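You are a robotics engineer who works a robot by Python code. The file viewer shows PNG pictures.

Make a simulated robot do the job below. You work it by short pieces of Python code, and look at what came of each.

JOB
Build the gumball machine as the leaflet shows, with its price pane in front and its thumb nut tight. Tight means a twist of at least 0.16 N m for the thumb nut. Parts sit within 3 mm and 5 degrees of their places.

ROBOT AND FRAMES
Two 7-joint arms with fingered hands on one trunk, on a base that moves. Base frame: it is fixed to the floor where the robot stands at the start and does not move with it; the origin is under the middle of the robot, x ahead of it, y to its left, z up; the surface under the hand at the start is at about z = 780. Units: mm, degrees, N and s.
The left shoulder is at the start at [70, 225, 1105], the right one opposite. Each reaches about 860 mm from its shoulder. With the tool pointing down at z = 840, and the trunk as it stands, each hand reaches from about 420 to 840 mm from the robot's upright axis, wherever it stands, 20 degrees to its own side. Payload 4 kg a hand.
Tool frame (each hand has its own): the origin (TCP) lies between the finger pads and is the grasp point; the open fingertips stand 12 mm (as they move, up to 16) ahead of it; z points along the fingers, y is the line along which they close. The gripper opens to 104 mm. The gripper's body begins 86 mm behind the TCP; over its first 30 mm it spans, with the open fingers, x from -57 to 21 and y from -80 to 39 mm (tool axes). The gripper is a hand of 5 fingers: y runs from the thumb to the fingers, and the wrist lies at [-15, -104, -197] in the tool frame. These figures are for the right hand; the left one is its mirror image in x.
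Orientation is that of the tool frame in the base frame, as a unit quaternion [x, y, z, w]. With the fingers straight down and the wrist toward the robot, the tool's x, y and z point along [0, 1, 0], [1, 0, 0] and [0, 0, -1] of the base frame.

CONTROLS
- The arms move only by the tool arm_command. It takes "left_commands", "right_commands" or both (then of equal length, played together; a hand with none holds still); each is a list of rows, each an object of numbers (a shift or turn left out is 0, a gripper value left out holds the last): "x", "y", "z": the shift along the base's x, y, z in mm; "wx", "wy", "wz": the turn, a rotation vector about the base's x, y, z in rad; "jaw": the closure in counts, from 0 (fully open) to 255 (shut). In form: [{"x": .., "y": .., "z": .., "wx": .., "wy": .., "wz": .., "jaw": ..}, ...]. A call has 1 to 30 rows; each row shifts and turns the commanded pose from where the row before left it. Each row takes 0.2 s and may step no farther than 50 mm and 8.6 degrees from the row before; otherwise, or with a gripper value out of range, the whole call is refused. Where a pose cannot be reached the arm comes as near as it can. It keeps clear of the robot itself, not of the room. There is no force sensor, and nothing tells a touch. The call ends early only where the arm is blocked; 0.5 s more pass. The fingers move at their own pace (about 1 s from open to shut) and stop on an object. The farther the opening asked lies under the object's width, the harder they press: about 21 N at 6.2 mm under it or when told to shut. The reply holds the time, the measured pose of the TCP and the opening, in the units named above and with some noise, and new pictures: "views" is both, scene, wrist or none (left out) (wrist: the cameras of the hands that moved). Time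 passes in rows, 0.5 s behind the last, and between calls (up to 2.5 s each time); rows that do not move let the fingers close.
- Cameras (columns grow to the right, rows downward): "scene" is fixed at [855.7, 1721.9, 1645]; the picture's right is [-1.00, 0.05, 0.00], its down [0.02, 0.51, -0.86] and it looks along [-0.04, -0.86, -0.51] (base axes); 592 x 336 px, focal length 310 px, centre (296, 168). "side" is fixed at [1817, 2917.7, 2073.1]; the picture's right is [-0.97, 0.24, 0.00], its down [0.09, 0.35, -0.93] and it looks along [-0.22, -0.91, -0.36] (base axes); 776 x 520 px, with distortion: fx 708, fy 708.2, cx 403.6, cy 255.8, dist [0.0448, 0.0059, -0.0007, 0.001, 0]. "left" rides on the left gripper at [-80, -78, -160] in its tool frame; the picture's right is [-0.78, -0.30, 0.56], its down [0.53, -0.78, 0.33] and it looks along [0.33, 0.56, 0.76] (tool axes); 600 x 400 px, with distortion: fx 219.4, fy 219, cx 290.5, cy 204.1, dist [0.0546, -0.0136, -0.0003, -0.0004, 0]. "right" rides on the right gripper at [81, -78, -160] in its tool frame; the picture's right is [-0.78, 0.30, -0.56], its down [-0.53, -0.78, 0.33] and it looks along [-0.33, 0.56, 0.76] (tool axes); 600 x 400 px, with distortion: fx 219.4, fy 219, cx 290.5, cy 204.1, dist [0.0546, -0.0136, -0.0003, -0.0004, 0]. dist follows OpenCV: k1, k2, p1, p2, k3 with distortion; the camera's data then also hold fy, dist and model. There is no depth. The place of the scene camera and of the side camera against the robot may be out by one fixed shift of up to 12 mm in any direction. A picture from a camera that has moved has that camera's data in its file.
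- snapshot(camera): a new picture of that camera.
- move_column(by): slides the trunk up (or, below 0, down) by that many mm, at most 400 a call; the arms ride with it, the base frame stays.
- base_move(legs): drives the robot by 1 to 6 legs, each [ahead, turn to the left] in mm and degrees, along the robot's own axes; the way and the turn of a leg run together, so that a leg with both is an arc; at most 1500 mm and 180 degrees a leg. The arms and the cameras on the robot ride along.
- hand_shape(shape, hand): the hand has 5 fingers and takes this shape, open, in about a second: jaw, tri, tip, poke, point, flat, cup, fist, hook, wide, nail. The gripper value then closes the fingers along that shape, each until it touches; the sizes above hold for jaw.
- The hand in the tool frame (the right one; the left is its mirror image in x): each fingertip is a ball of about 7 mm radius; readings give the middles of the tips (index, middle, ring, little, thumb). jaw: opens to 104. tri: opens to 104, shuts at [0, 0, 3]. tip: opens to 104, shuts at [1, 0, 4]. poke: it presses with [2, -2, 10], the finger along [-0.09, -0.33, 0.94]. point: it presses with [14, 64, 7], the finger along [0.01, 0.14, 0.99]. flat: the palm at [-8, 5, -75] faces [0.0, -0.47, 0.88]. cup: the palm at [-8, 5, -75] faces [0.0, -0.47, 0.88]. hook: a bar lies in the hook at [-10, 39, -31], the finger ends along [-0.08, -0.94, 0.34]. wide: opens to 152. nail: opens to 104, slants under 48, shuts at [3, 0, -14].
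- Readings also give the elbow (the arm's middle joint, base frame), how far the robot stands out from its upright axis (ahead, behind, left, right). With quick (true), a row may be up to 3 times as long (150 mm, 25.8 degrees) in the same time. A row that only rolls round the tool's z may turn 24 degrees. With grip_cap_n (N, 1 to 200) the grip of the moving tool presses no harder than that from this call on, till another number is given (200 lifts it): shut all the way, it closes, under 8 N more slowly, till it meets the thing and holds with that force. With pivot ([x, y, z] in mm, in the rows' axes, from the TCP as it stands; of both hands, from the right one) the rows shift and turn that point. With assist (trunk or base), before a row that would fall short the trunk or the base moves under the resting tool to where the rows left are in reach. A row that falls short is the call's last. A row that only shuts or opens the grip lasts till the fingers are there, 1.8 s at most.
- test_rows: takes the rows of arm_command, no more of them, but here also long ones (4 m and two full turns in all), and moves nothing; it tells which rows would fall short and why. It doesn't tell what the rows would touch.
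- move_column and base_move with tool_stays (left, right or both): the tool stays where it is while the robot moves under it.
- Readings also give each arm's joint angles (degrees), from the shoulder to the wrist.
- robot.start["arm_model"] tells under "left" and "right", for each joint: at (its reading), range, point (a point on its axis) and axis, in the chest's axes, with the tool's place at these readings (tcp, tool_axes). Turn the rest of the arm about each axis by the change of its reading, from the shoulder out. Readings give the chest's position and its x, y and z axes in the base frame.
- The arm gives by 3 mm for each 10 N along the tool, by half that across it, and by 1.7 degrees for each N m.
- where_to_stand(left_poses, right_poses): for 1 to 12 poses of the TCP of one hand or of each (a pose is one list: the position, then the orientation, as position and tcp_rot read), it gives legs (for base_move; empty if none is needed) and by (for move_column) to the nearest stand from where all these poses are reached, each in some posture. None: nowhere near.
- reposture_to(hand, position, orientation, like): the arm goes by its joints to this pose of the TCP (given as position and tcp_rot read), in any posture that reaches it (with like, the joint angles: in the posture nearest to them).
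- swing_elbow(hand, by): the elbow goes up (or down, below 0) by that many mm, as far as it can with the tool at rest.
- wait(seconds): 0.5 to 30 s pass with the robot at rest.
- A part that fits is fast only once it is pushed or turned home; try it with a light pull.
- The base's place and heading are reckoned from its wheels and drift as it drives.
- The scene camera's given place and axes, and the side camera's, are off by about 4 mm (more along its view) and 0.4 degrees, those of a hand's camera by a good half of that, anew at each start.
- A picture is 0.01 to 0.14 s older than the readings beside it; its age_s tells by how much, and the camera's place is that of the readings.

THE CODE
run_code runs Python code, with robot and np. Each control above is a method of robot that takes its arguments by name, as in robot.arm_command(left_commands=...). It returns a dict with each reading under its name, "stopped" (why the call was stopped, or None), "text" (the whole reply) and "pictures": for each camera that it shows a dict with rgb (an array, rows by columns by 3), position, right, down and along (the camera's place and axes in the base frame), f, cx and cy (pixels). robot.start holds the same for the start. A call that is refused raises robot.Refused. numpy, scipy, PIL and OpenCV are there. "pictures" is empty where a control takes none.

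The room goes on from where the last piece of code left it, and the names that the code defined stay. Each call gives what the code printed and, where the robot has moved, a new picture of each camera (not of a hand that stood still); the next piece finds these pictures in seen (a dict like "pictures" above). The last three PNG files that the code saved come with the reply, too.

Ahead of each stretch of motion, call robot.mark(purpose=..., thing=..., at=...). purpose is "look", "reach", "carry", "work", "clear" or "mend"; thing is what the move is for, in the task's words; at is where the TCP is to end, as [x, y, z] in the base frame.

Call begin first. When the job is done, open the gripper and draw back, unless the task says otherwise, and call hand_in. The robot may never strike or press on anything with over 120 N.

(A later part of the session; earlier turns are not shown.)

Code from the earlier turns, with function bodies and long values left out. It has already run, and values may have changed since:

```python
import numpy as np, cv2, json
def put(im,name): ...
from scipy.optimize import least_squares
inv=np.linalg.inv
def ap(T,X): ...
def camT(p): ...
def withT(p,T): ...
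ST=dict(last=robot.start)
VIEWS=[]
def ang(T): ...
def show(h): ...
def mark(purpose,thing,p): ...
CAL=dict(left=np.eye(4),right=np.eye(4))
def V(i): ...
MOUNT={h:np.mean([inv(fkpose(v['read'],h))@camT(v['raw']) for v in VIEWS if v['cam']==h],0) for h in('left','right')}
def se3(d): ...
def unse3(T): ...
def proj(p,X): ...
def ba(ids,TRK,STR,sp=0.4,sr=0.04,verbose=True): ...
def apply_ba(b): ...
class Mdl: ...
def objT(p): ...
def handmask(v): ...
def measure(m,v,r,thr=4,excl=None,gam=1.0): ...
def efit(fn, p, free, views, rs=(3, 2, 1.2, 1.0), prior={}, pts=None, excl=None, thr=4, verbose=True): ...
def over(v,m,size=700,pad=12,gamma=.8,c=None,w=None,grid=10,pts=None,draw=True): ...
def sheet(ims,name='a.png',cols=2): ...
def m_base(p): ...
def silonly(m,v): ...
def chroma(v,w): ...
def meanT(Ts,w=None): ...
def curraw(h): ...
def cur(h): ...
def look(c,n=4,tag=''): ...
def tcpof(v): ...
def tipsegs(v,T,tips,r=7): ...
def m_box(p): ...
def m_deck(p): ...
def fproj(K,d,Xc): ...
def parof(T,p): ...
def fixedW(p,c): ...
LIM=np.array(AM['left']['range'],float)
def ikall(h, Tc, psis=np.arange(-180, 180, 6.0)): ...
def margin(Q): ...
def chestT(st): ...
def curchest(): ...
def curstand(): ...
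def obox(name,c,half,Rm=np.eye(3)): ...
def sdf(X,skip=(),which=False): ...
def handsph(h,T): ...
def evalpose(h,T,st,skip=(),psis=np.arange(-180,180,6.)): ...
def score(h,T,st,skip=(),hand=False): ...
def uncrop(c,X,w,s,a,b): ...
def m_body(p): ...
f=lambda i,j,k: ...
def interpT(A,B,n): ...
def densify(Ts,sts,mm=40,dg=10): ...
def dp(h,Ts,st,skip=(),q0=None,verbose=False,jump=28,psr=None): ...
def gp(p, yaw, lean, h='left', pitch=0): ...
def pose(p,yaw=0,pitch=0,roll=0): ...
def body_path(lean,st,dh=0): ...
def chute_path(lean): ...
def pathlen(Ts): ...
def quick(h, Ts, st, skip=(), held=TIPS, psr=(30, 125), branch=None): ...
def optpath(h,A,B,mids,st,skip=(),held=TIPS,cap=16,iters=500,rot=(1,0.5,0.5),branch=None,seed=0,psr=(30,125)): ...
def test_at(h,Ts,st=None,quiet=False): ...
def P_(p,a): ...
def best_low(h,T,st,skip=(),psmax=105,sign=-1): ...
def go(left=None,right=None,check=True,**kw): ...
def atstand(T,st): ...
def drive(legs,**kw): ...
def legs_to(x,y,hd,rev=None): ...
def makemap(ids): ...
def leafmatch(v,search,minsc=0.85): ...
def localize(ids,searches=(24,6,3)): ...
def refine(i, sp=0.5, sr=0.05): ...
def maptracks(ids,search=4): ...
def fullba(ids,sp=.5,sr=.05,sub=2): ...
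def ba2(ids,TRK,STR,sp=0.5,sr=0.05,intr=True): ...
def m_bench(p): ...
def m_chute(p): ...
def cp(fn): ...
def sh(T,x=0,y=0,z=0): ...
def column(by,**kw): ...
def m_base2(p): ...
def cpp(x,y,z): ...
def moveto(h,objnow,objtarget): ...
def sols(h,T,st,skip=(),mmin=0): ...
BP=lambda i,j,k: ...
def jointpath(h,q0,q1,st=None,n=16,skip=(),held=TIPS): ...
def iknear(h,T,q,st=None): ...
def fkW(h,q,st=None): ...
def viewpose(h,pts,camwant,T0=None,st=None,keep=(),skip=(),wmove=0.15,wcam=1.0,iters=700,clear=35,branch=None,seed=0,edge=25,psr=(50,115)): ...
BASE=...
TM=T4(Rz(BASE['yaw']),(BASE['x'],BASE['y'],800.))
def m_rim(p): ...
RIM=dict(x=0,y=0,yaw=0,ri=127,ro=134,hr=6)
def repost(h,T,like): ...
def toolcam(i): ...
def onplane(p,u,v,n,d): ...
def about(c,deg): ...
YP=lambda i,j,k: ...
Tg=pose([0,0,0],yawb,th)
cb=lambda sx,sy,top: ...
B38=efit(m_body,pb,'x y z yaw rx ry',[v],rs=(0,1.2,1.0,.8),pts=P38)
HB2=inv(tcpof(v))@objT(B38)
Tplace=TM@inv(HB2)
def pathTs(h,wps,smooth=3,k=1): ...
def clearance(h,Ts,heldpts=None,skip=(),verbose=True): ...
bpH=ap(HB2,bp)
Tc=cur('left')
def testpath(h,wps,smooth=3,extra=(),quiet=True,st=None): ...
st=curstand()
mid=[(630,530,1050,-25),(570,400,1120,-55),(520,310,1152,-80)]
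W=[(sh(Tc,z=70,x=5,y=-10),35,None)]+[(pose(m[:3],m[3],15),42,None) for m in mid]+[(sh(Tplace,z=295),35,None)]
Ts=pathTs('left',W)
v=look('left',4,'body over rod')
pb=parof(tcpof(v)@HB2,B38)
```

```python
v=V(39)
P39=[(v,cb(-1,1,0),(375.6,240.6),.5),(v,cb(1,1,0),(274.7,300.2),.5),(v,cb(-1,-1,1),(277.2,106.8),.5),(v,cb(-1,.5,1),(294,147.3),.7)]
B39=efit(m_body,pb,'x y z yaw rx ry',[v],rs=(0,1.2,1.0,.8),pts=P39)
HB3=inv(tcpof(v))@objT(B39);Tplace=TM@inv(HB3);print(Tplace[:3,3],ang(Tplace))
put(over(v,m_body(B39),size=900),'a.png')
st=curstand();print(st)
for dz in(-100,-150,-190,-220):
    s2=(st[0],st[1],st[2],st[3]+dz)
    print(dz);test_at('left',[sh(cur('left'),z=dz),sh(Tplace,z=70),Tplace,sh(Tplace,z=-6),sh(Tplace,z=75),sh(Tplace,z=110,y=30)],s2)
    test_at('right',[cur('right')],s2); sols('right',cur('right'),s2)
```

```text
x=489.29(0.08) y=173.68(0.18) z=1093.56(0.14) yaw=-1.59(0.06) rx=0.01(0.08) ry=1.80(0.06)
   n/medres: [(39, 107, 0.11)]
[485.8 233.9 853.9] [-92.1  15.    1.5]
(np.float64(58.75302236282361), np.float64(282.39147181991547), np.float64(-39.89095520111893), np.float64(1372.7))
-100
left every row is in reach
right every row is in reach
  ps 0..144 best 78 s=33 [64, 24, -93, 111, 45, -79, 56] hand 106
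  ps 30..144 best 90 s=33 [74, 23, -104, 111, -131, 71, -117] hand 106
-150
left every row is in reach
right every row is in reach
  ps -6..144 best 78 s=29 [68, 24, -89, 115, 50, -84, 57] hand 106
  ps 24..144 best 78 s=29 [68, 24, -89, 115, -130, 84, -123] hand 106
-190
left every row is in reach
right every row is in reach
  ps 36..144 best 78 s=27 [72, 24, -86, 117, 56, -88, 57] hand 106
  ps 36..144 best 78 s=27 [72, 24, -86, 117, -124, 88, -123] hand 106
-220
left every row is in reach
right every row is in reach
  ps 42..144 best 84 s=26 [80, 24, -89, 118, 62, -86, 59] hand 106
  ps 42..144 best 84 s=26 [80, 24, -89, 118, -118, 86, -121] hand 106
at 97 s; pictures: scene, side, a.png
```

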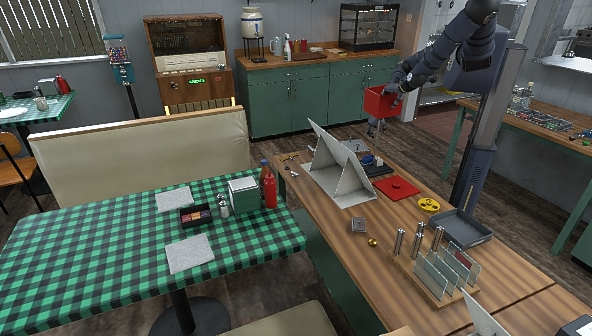

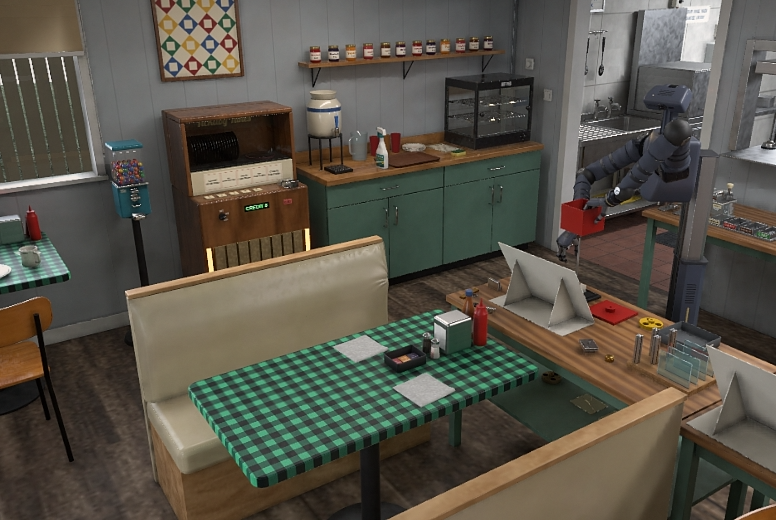

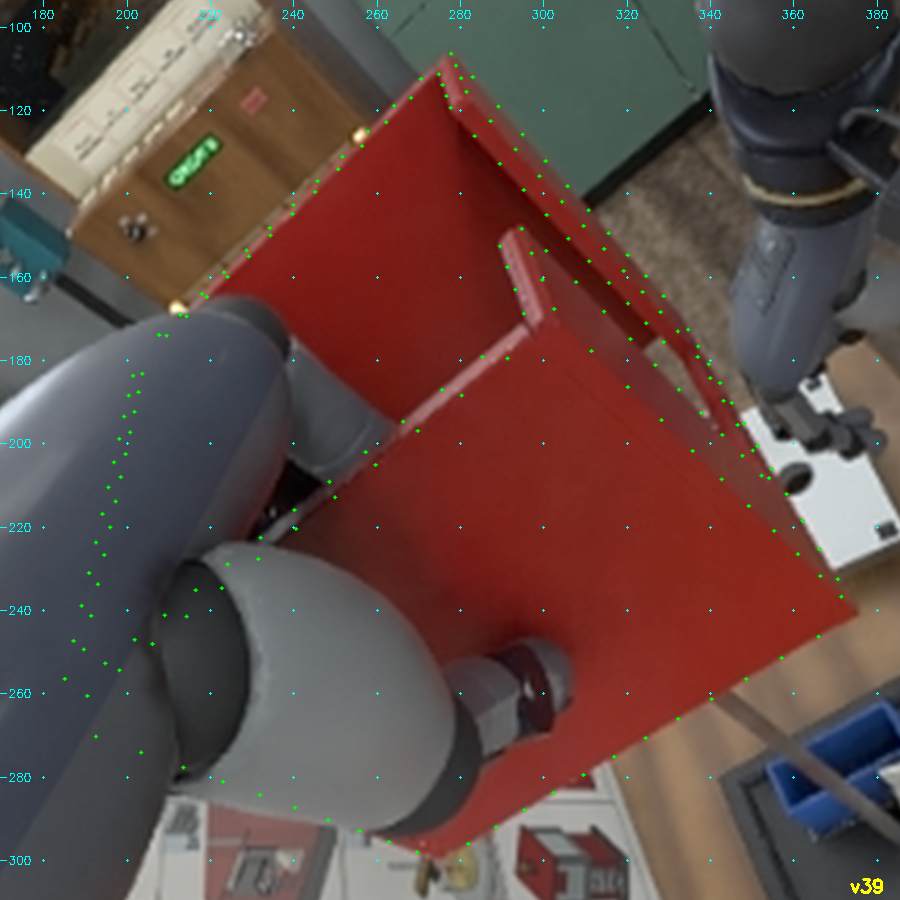

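```python
column(-140,tool_stays='right')
show('left');show('right')
go(left=[(sh(Tplace,z=62),30,None)])
vl=look('left',4,'body above chute');vr=look('right',4,'body above chute')
vl=refine(vl['id'])
pb=parof(tcpof(vl)@HB3,B39);print({k:round(float(x),2) for k,x in pb.items()})
sheet([over(vl,m_body(pb),size=800,pad=40),over(vr,m_body(pb),size=800,pad=40)],'a.png')
print(ST['last']['left_fingertips'])
```

```text
column [  58.7  282.6  -39.9 1231.3] [-727.0, 213.0]
left W [ 484.7  233.7 1007.4] ypr [-93.5  15.8  -0.2] w 0.0 q [-15.7, 129.7, -23.6, 138.9, 70.4, 18.7, 13.8] elbow [ 475.4  560.7 1421.8]
right W [363.9  11.6 887.2] ypr [ -6.2 -17.8  -4. ] w 50.1 q [65.5, 24.2, -87.5, 114.3, -131.6, 84.4, -124.6] elbow [ 107.8 -204.9 1104.8]
left W [483.9 234.6 914.4] ypr [-92.2  14.7   1.3] w 0.0 q [-17.5, 94.7, -21.6, 133.5, 68.3, -7.6, -6.3] elbow [ 486.   646.1 1246.5]
   err [-1.9  0.6 -1.5] [ 0.2  0.2 -0.1] rows 6
view 40 left body above chute
view 41 right body above chute
view 40 n 68 fix [-0.13, -0.22, -0.15, 0.01, -0.09, -0.01]
{'x': 491.9, 'y': 174.52, 'z': 860.8, 'yaw': -0.26, 'a': 125.35, 't': 4.96, 'h': 109.33, 's': 62.18, 'sl': 11.13, 'rx': 0.17, 'ry': 0.16}
[[-5.2, 5.3, 4.2], [11.5, 6.3, 2.6], [27.9, 5.9, -0.1], [41.2, 10.5, -13.0], [-0.2, -9.1, 2.1]]
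at 101 s; pictures: scene, left, side, a.png
```

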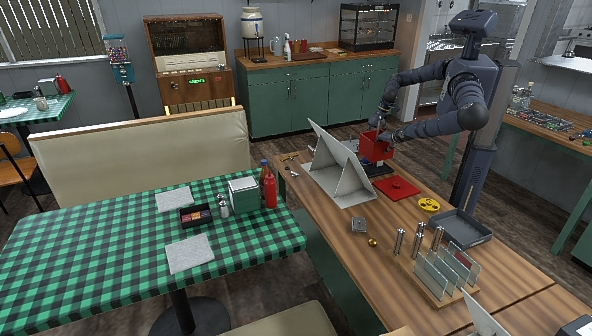

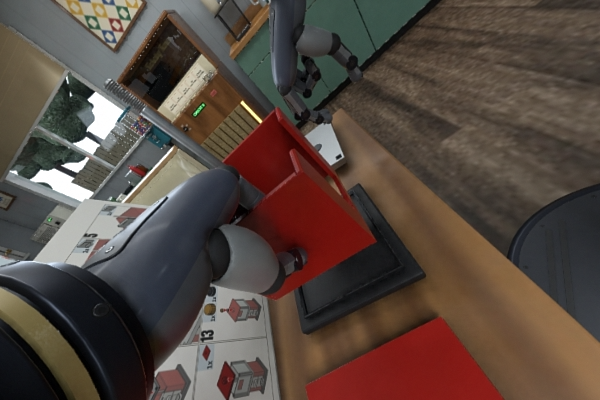

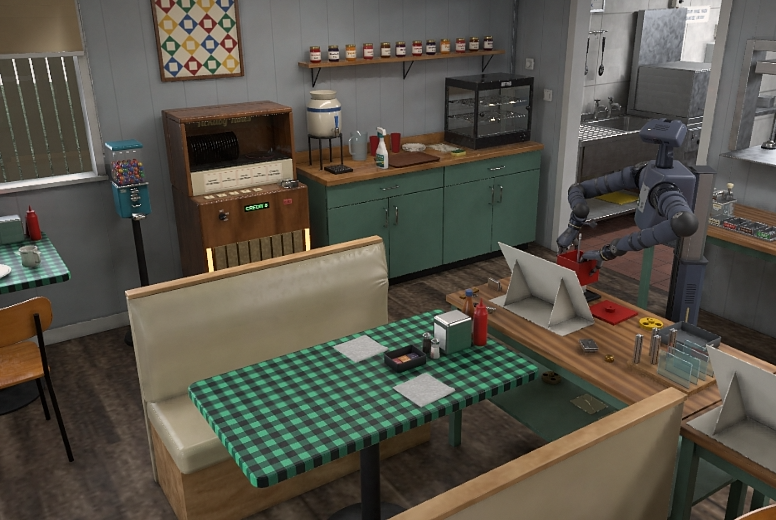

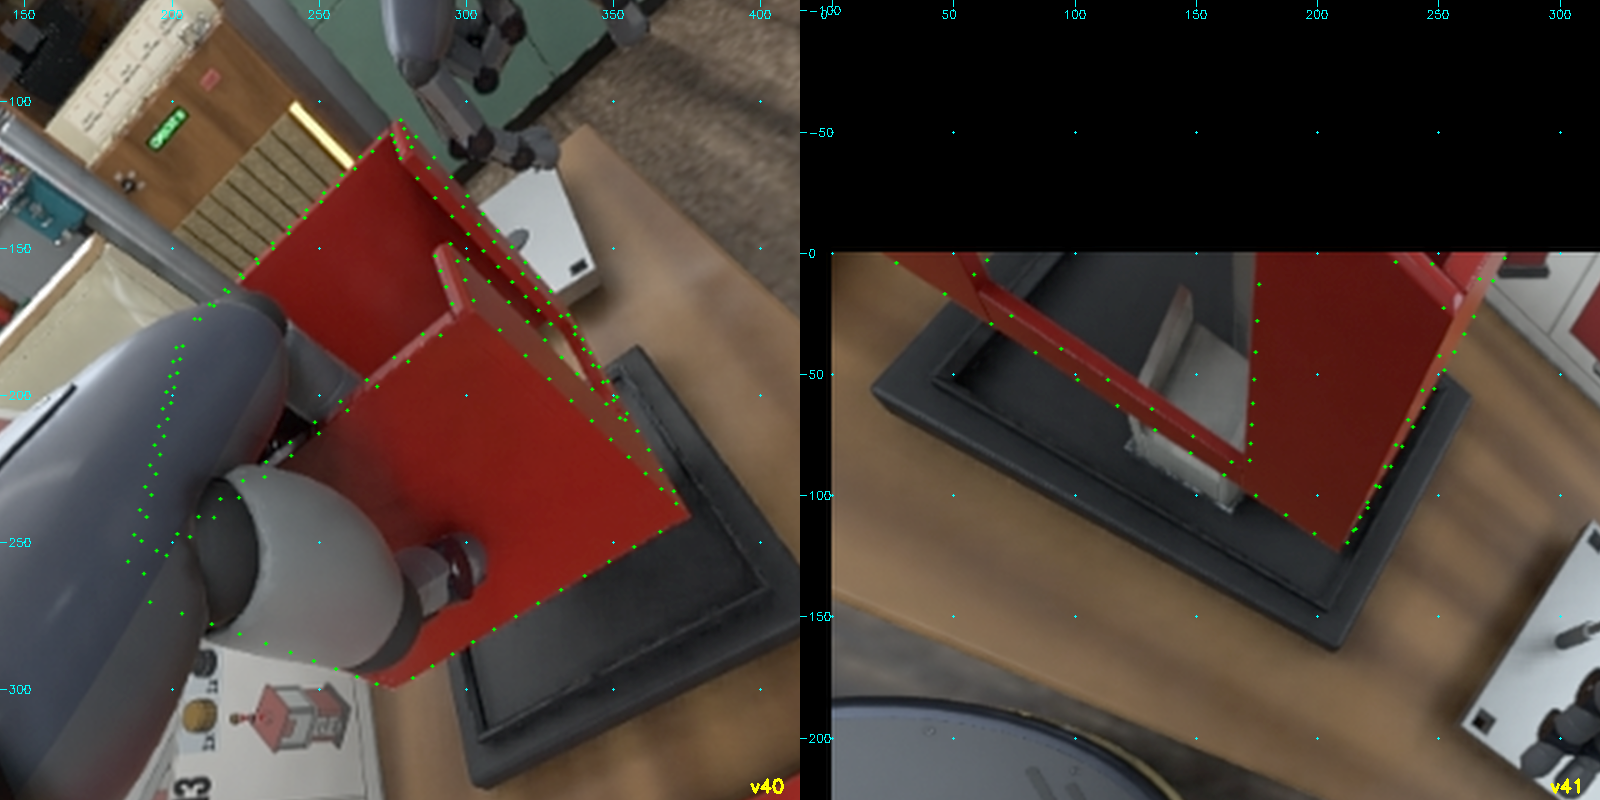

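```python
print(RIM); print(BASE)
m=Mdl();print([a for a in dir(m) if not a.startswith('__')])
```

```text
{'x': 0, 'y': 0, 'yaw': 0, 'ri': 127, 'ro': 134, 'hr': 6}
{'x': 493.9172828132197, 'y': 173.88219376704743, 'z': 793.241059828895, 'yaw': -0.17902767848771817, 'a': 159.89988696273696, 't': 6.203065440488861, 'bx': 5.04354064860429, 'by': -38.87851293039581, 'ba': 73.83591815417483, 'bb': 31.97069234209792, 'cx': -30.043122102262426, 'ca': 42.22914341887096, 'cb': 36.12680978148101, 'ph': 7.473192893248079, 'rh': 272, 'rr': 4.060937432478162}
['P', 'T', 'Tg', 'add', 'box', 'circ', 'cyl', 'eid', 'fin', 'kind', 'n', 'occ', 'pts', 'rect', 'rs', 'seg', 'sil', 'solid', 'tags', 'vis']
at 101 s; pictures: none, as the robot has not moved
```

```python
def m_plate(occ=()):
    m=Mdl();m.T=objT(BASE);a=BASE['a']/2
    m.box(-a,a,-a,a,-BASE['t'],0,20,0)
    for o in occ: m.occ+=o.occ
    return m.fin()
def anchor(i,m,rs=(2.5,1.5,1.0),sp=0.8,sr=0.08,leaf=True,excl=None,quiet=False):
    ms=m if isinstance(m,list) else [m]
    tot=np.eye(4)
    for r in rs:
        v=V(i);mm=[measure(k,v,r,4,excl) for k in ms]
        X,uv=leafmatch(v,3) if leaf else ([],[])
        def f(x):
            w=withT(v,camT(v)@se3(x));o=[((proj(w,k.pts(w['position'])[idx])-q)*n).sum(1)*wt/0.3 for k,(idx,q,n,wt) in zip(ms,mm) if len(idx)]
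            if len(X)>8:o.append((proj(w,X)-uv).ravel()/0.4*min(1,np.sqrt(20/len(X))))
            y=unse3(tot@se3(x));return np.concatenate(o+[y[:3]/sp,y[3:]/sr])
        so=least_squares(f,np.zeros(6),loss='cauchy');tot=tot@se3(so.x);VIEWS[i]['fix']=VIEWS[i].get('fix',np.eye(4))@se3(so.x)
    if not quiet:print('anchor',i,'n',[len(k[0]) for k in mm],len(X),'shift W',(camT(V(i))[:3,:3]@unse3(tot)[:3]).round(2).tolist(),'rot',unse3(tot)[3:].round(2).tolist(),'med',round(float(np.median(np.abs(so.fun))*.3),2))
    return V(i)
mp=m_plate([m_body(pb)])
vl=anchor(40,mp);vr=anchor(41,mp)
Ba=efit(m_body,pb,'x y z yaw rx ry',[vl],rs=(1.5,1.2,1.0,.8))
Bb=efit(m_body,Ba,'x y z yaw rx ry',[vl,vr],rs=(2,1.5,1.0,.8))
mr=m_rim(RIM);mr.occ+=m_body(Bb).occ
sheet([over(vl,mr,size=800,pad=30),over(vr,mr,size=800,pad=30),over(vl,m_body(Bb),size=800,pad=20),over(vr,m_body(Bb),size=800,pad=20)],'a.png')
print(TM[:3,3])
```

```text
anchor 40 n [73] 68 shift W [-0.13, -0.49, 0.74] rot [-0.02, 0.03, -0.14] med 0.07
anchor 41 n [46] 8 shift W [1.87, 0.04, -0.56] rot [-0.01, 0.02, 0.04] med 0.08
x=491.00(0.09) y=174.64(0.22) z=861.45(0.17) yaw=-0.42(0.06) rx=0.25(0.10) ry=0.74(0.07)
   n/medres: [(40, 109, 0.14)]
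x=490.97(0.09) y=174.98(0.07) z=861.70(0.11) yaw=-0.41(0.05) rx=0.27(0.05) ry=0.72(0.07)
   n/medres: [(40, 108, 0.13), (41, 31, 0.16)]
[493.9 173.9 800. ]
at 101 s; pictures: a.png
```

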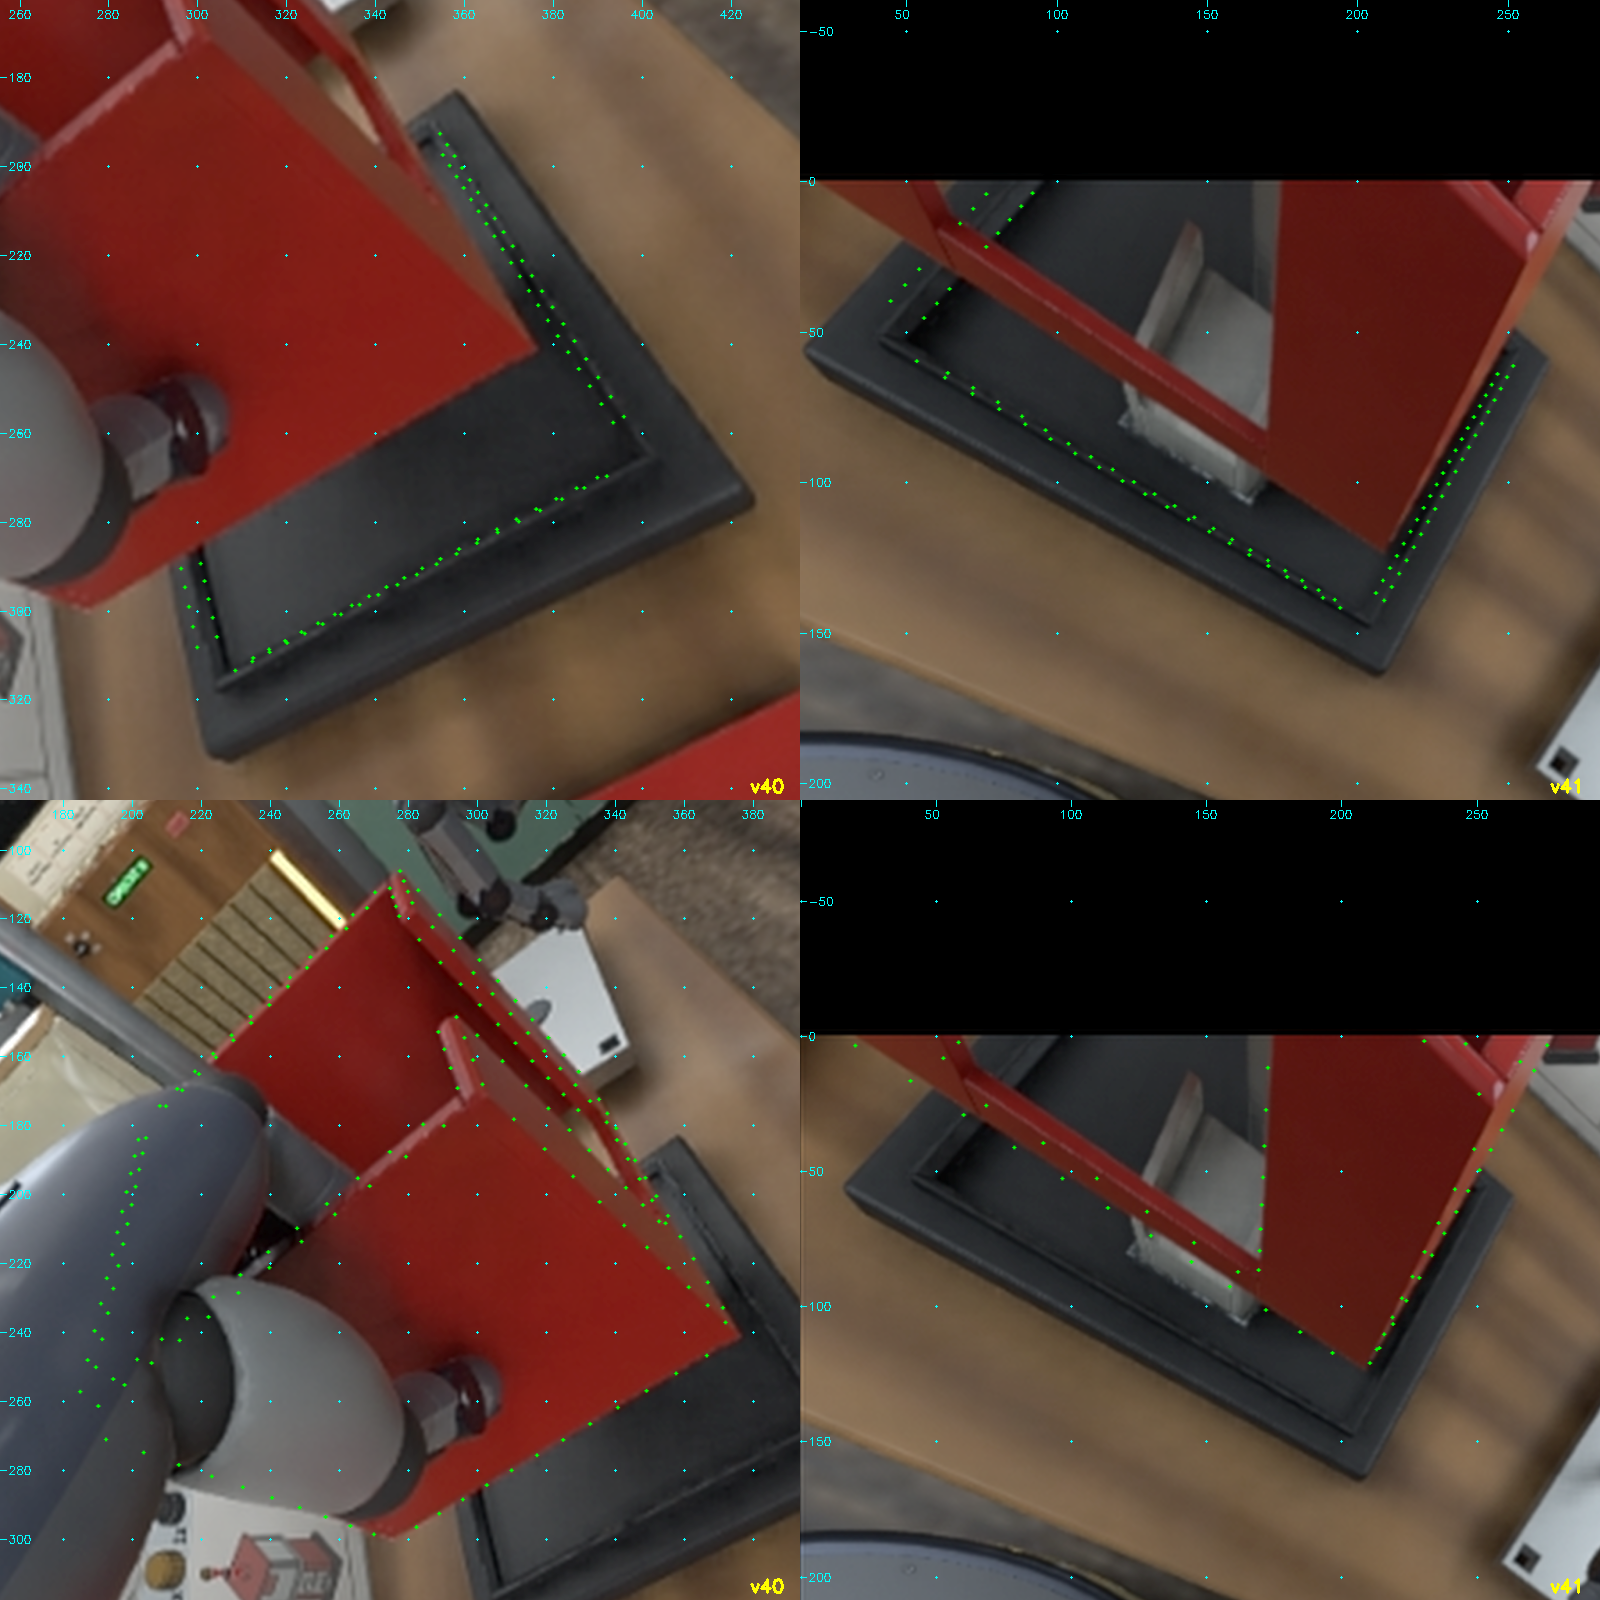

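```python
mp=m_plate([m_body(Bb)])
sheet([over(vr,mp,size=800,c=(50,45),w=110,gamma=.6),over(vr,mp,size=800,c=(200,120),w=110,gamma=.6),over(vl,mp,size=800,c=(385,235),w=120,gamma=.6),over(vl,mp,size=800,c=(325,295),w=110,gamma=.6)],'a.png')
print(vr['position'],vl['position'])
```

```text
[ 347.5  108.4 1054.6] [ 404.1  351.3 1046.6]
at 101 s; pictures: a.png
```

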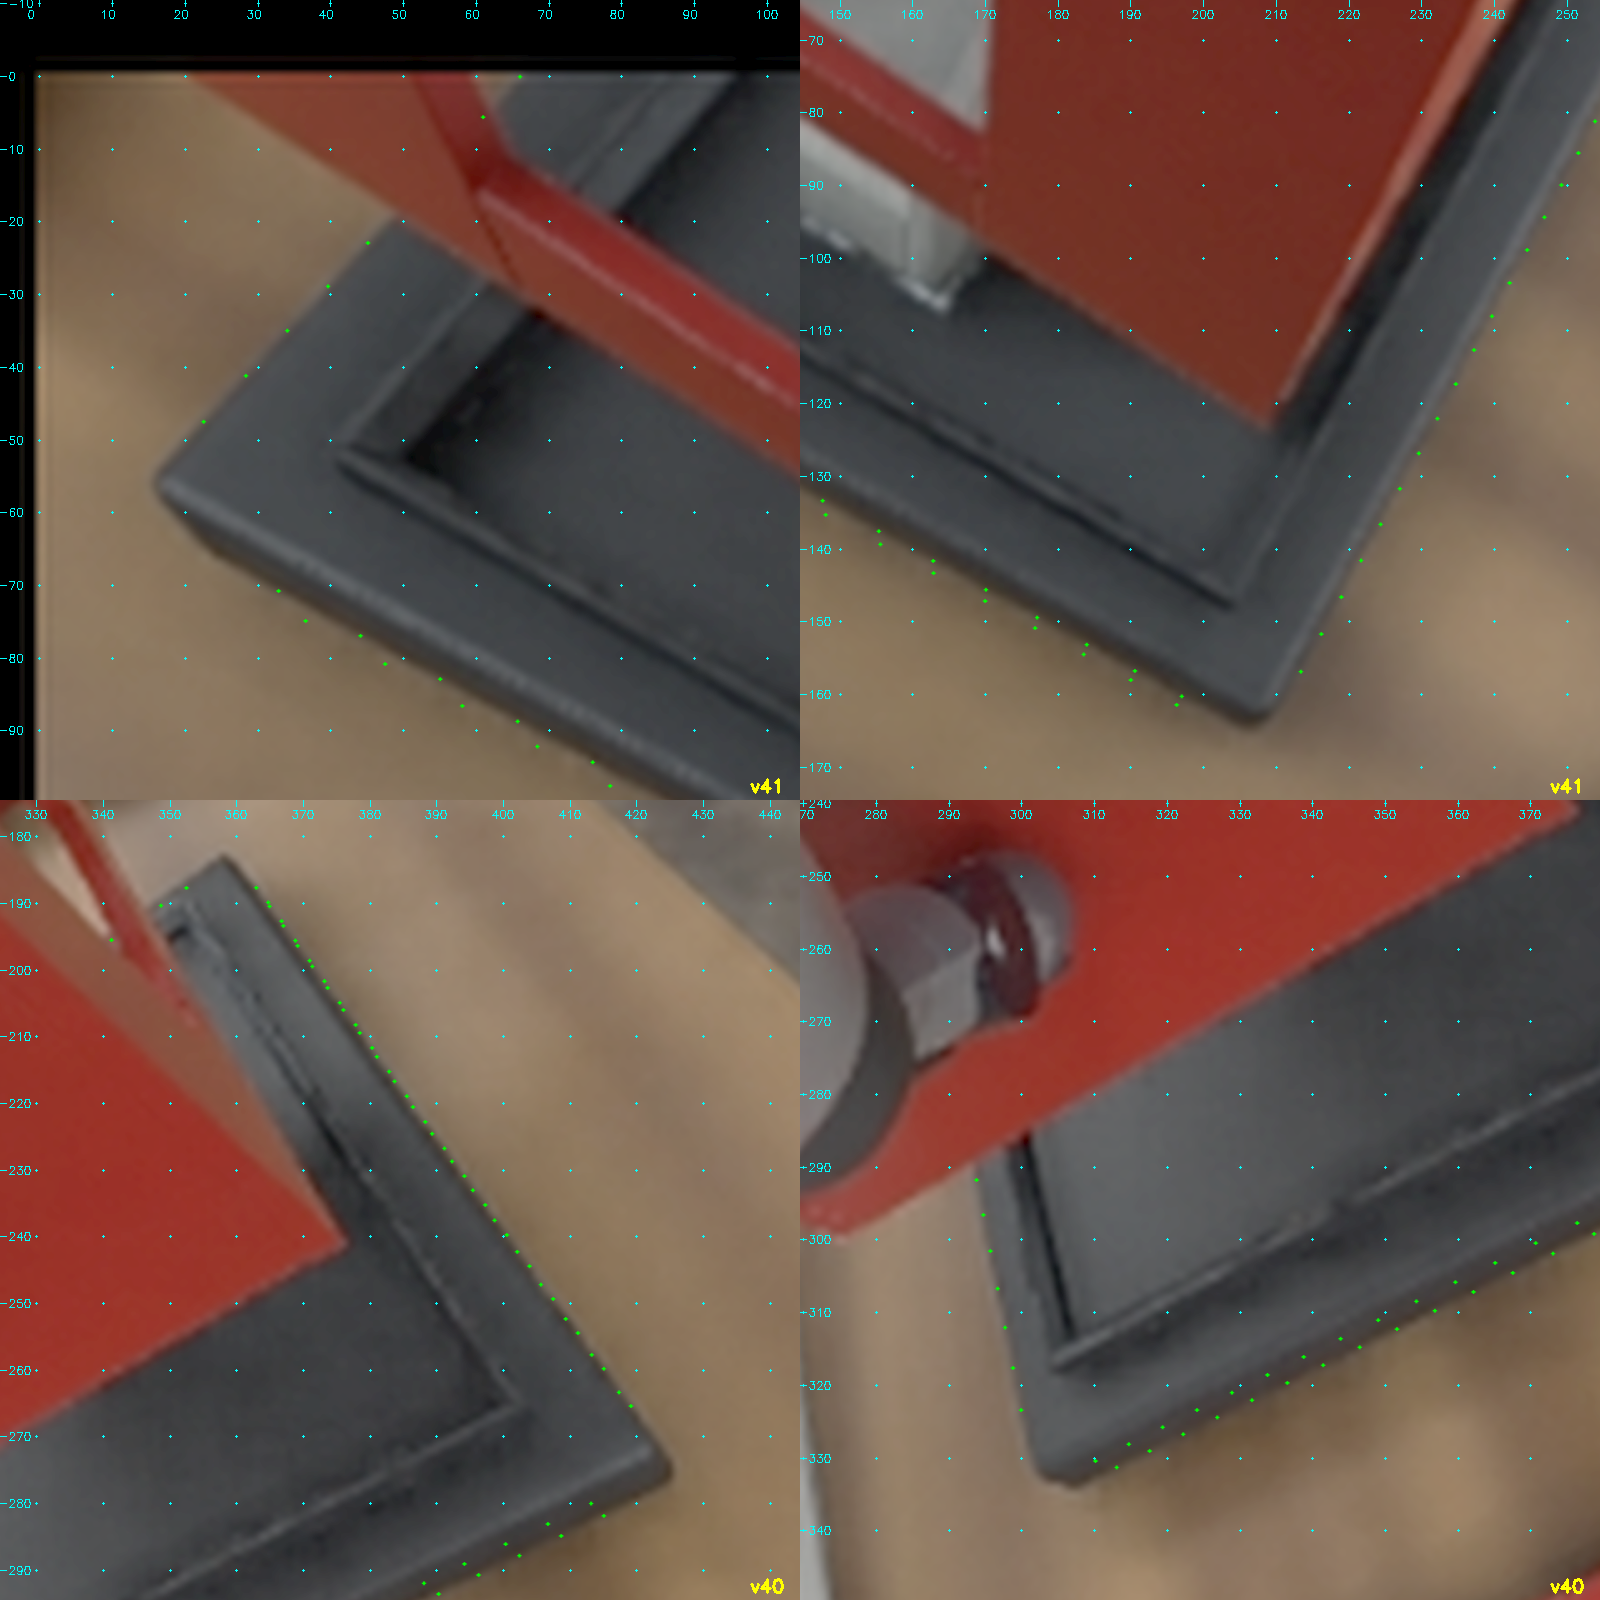

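```python
def m_platesil(o,p=None,occ=()):
    p=p or BASE;m=Mdl();m.T=objT(p);a=p['a']/2;ol=ap(inv(m.T),o)
    for ax in(0,1):
        for sg in(-1,1):
            z=-p['t'] if ol[ax]*sg>a else 0
            e0=[0,0,z];e1=[0,0,z];e0[ax]=e1[ax]=sg*a;e0[1-ax]=-a;e1[1-ax]=a
            if abs(ol[ax]*sg-a)>8 or True: m.seg(e0,e1,24)
    for k in occ:m.occ+=k.occ
    return m.fin()
def resetfix(i):
    w=VIEWS[i];c=w['cam'];w['fix']=inv(camT(w['raw'])@CAL[c])@w['best'][c]@MOUNT[c]@CAL[c]
for i in(40,41):
    resetfix(i);anchor(i,m_platesil(V(i)['position'],occ=[m_body(Bb)]))
vl,vr=V(40),V(41)
Ba=efit(m_body,pb,'x y z yaw rx ry',[vl],rs=(1.5,1.2,1.0,.8))
Bb=efit(m_body,Ba,'x y z yaw rx ry',[vl,vr],rs=(2,1.5,1.0,.8))
mr=m_rim(RIM);mr.occ+=m_body(Bb).occ
sheet([over(vl,mr,size=800,pad=30,gamma=.6),over(vr,mr,size=800,pad=30,gamma=.6),over(vl,m_body(Bb),size=800,pad=20),over(vr,m_body(Bb),size=800,pad=20)],'a.png')
```

```text
anchor 40 n [57] 68 shift W [-0.15, -0.58, 1.39] rot [-0.03, -0.02, -0.18] med 0.06
anchor 41 n [56] 8 shift W [0.44, -0.03, -0.57] rot [-0.01, -0.01, 0.02] med 0.06
x=490.95(0.09) y=173.56(0.21) z=860.91(0.15) yaw=-0.44(0.06) rx=-0.75(0.08) ry=0.78(0.08)
   n/medres: [(40, 106, 0.12)]
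x=490.87(0.07) y=175.04(0.06) z=861.90(0.09) yaw=-0.46(0.05) rx=0.32(0.06) ry=0.76(0.06)
   n/medres: [(40, 108, 0.15), (41, 50, 0.12)]
at 101 s; pictures: a.png
```

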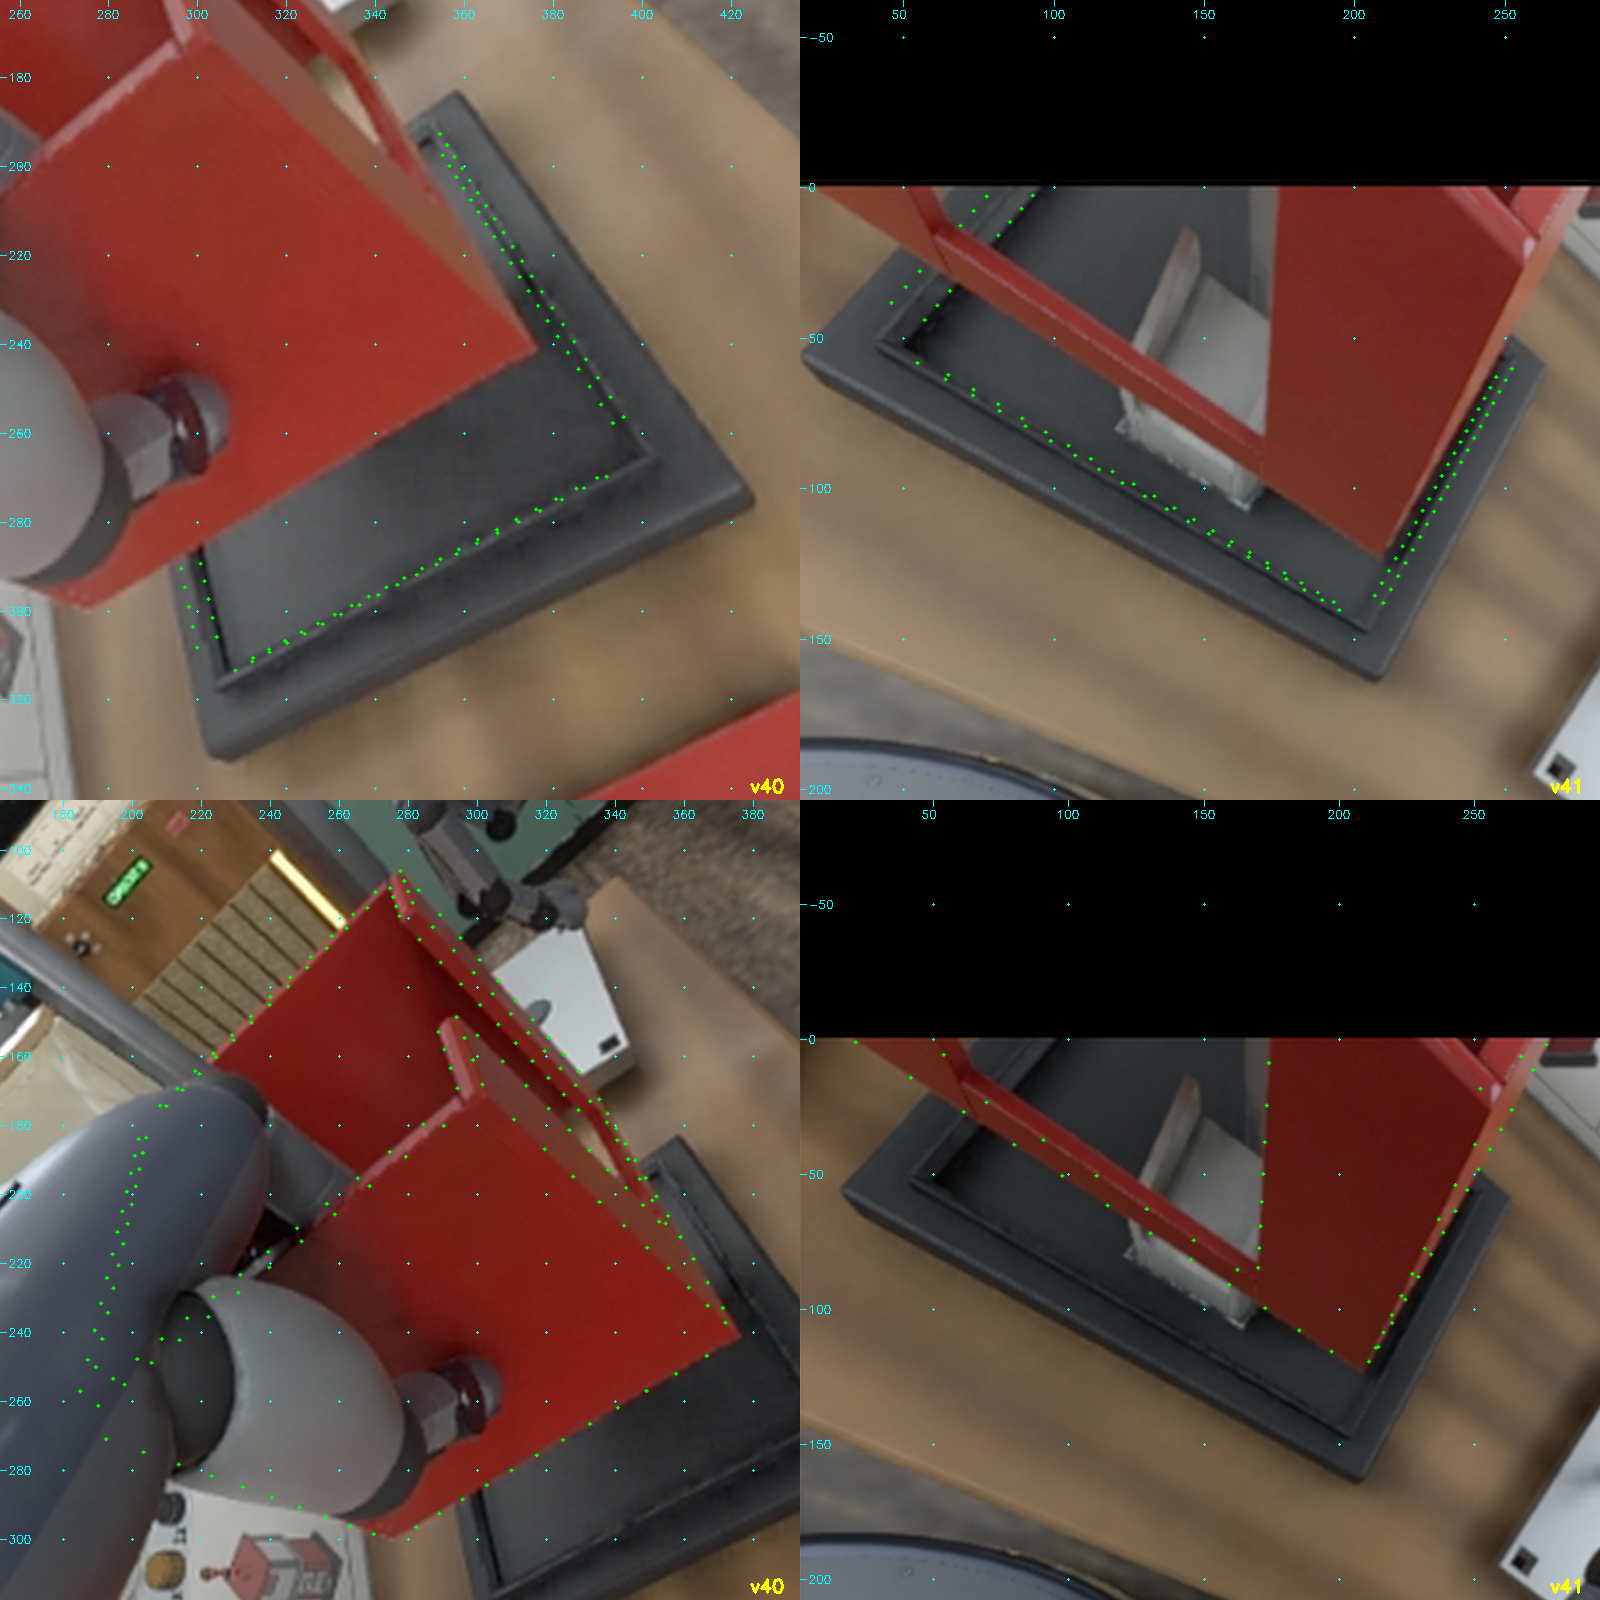

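```python
Tt=moveto('left',objT(Bb),sh(TM,z=11))
go(left=[(sh(Tt,z=32),12,None),(Tt,14,None)],smooth=2)
vl=look('left',4,'body at rim');vr=look('right',4,'body at rim')
pb=parof(sh(TM,z=11),Bb)
VIEWS[vr['id']]['fix']=inv(camT(VIEWS[vr['id']]['raw'])@CAL['right'])@camT(VIEWS[41]['raw'])@CAL['right']@VIEWS[41]['fix']
for i in(vl['id'],vr['id']): anchor(i,m_platesil(V(i)['position'],occ=[m_body(pb)]))
vl,vr=V(vl['id']),V(vr['id'])
Bc=efit(m_body,pb,'x y z yaw rx ry',[vl,vr],rs=(2.5,1.5,1.0,.8))
sheet([over(vl,m_body(Bc),size=800,pad=40,gamma=.6),over(vr,m_body(Bc),size=800,pad=40,gamma=.6)],'a.png')
```

```text
left W [488.7 232.4 864.8] ypr [-91.7  15.1   2.3] w 0.0 q [-15.7, 81.1, -25.0, 127.5, 69.1, -13.3, -18.5] elbow [ 465.8  658.9 1168.3]
   err [ 2.8 -1.3  1.7] [-0.1 -0.2  0.2] rows 5
view 42 left body at rim
view 43 right body at rim
anchor 42 n [51] 67 shift W [-1.28, -0.91, 1.11] rot [0.02, 0.07, -0.22] med 0.05
anchor 43 n [52] 8 shift W [0.12, 0.05, -0.13] rot [-0.0, -0.01, 0.0] med 0.05
x=495.16(0.07) y=172.22(0.08) z=812.19(0.10) yaw=-0.12(0.05) rx=-0.04(0.05) ry=0.12(0.05)
   n/medres: [(42, 110, 0.17), (43, 73, 0.17)]
at 103 s; pictures: scene, left, side, a.png
```

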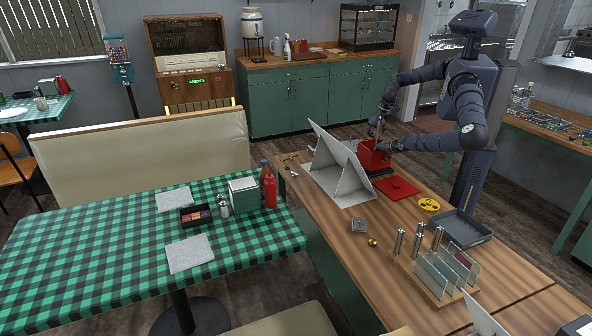

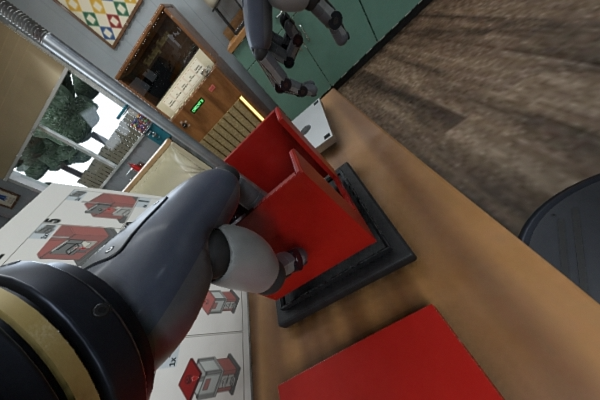

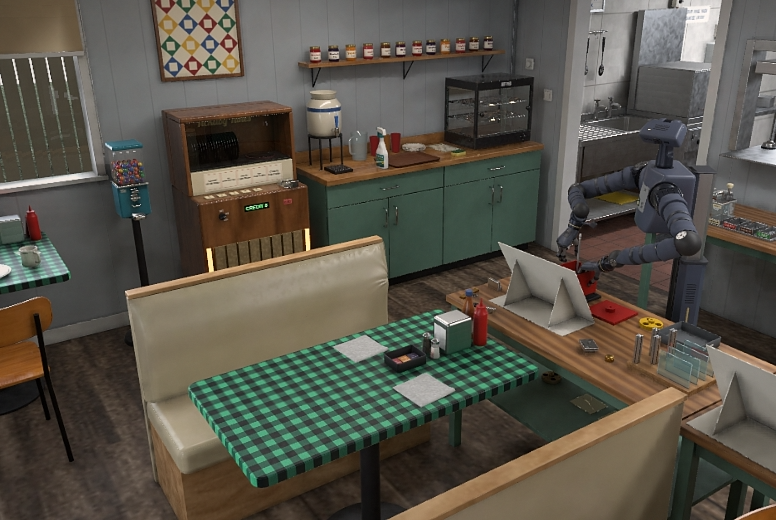

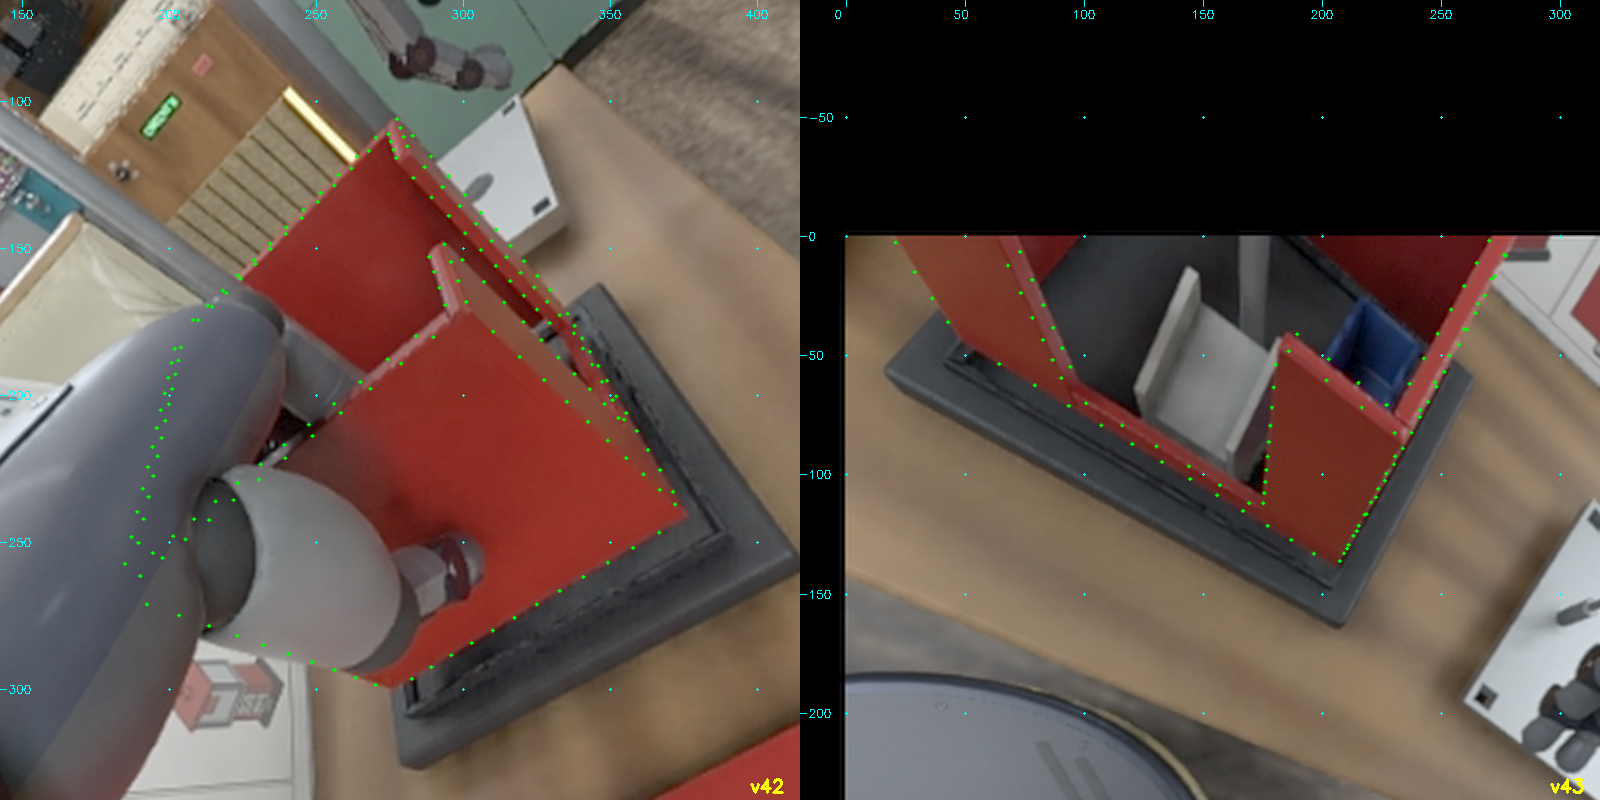

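```python
Tt=moveto('left',objT(Bc),sh(TM,z=-1.0))
go(left=[(sh(Tt,z=11),3,None),(sh(Tt,z=9),2,None),(Tt,5,None)],smooth=1)
def meas_body(z0):
    vl=look('left',4,'body');vr=look('right',4,'body')
    pb=parof(sh(TM,z=z0),Bb)
    VIEWS[vr['id']]['fix']=inv(camT(VIEWS[vr['id']]['raw'])@CAL['right'])@camT(VIEWS[41]['raw'])@CAL['right']@VIEWS[41]['fix']
    for i in(vl['id'],vr['id']): anchor(i,m_platesil(V(i)['position'],occ=[m_body(pb)]))
    vl,vr=V(vl['id']),V(vr['id'])
    Bc=efit(m_body,pb,'x y z yaw rx ry',[vl,vr],rs=(2.5,1.5,1.0,.8),excl=['o0'])
    sheet([over(vl,m_body(Bc),size=800,pad=40,gamma=.6),over(vr,m_body(Bc),size=800,pad=40,gamma=.6)],'a.png')
    sheet([over(vl,m_body(Bc),size=800,c=(340,250),w=150,gamma=.6,draw=False),over(vr,m_body(Bc),size=800,c=(140,90),w=240,gamma=.6,draw=False)],'b.png')
    return Bc
Bd=meas_body(0)
```

```text
left W [486.5 235.1 852. ] ypr [-91.7  15.1   2.2] w 0.0 q [-15.3, 79.5, -26.8, 126.0, 69.7, -12.7, -21.1] elbow [ 462.8  657.  1160.5]
   err [-0.9  1.1  0.3] [-0.   0.2  0.1] rows 4
view 44 left body
view 45 right body
anchor 44 n [49] 73 shift W [-0.18, -1.38, 1.11] rot [0.03, 0.08, -0.22] med 0.05
anchor 45 n [52] 8 shift W [0.2, 0.07, -0.22] rot [-0.01, -0.01, 0.02] med 0.07
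x=494.44(0.09) y=173.86(0.13) z=799.01(0.13) yaw=-0.12(0.07) rx=0.36(0.08) ry=-0.07(0.08)
   n/medres: [(44, 88, 0.21), (45, 59, 0.2)]
at 105 s; pictures: scene, left, side, a.png, b.png
```

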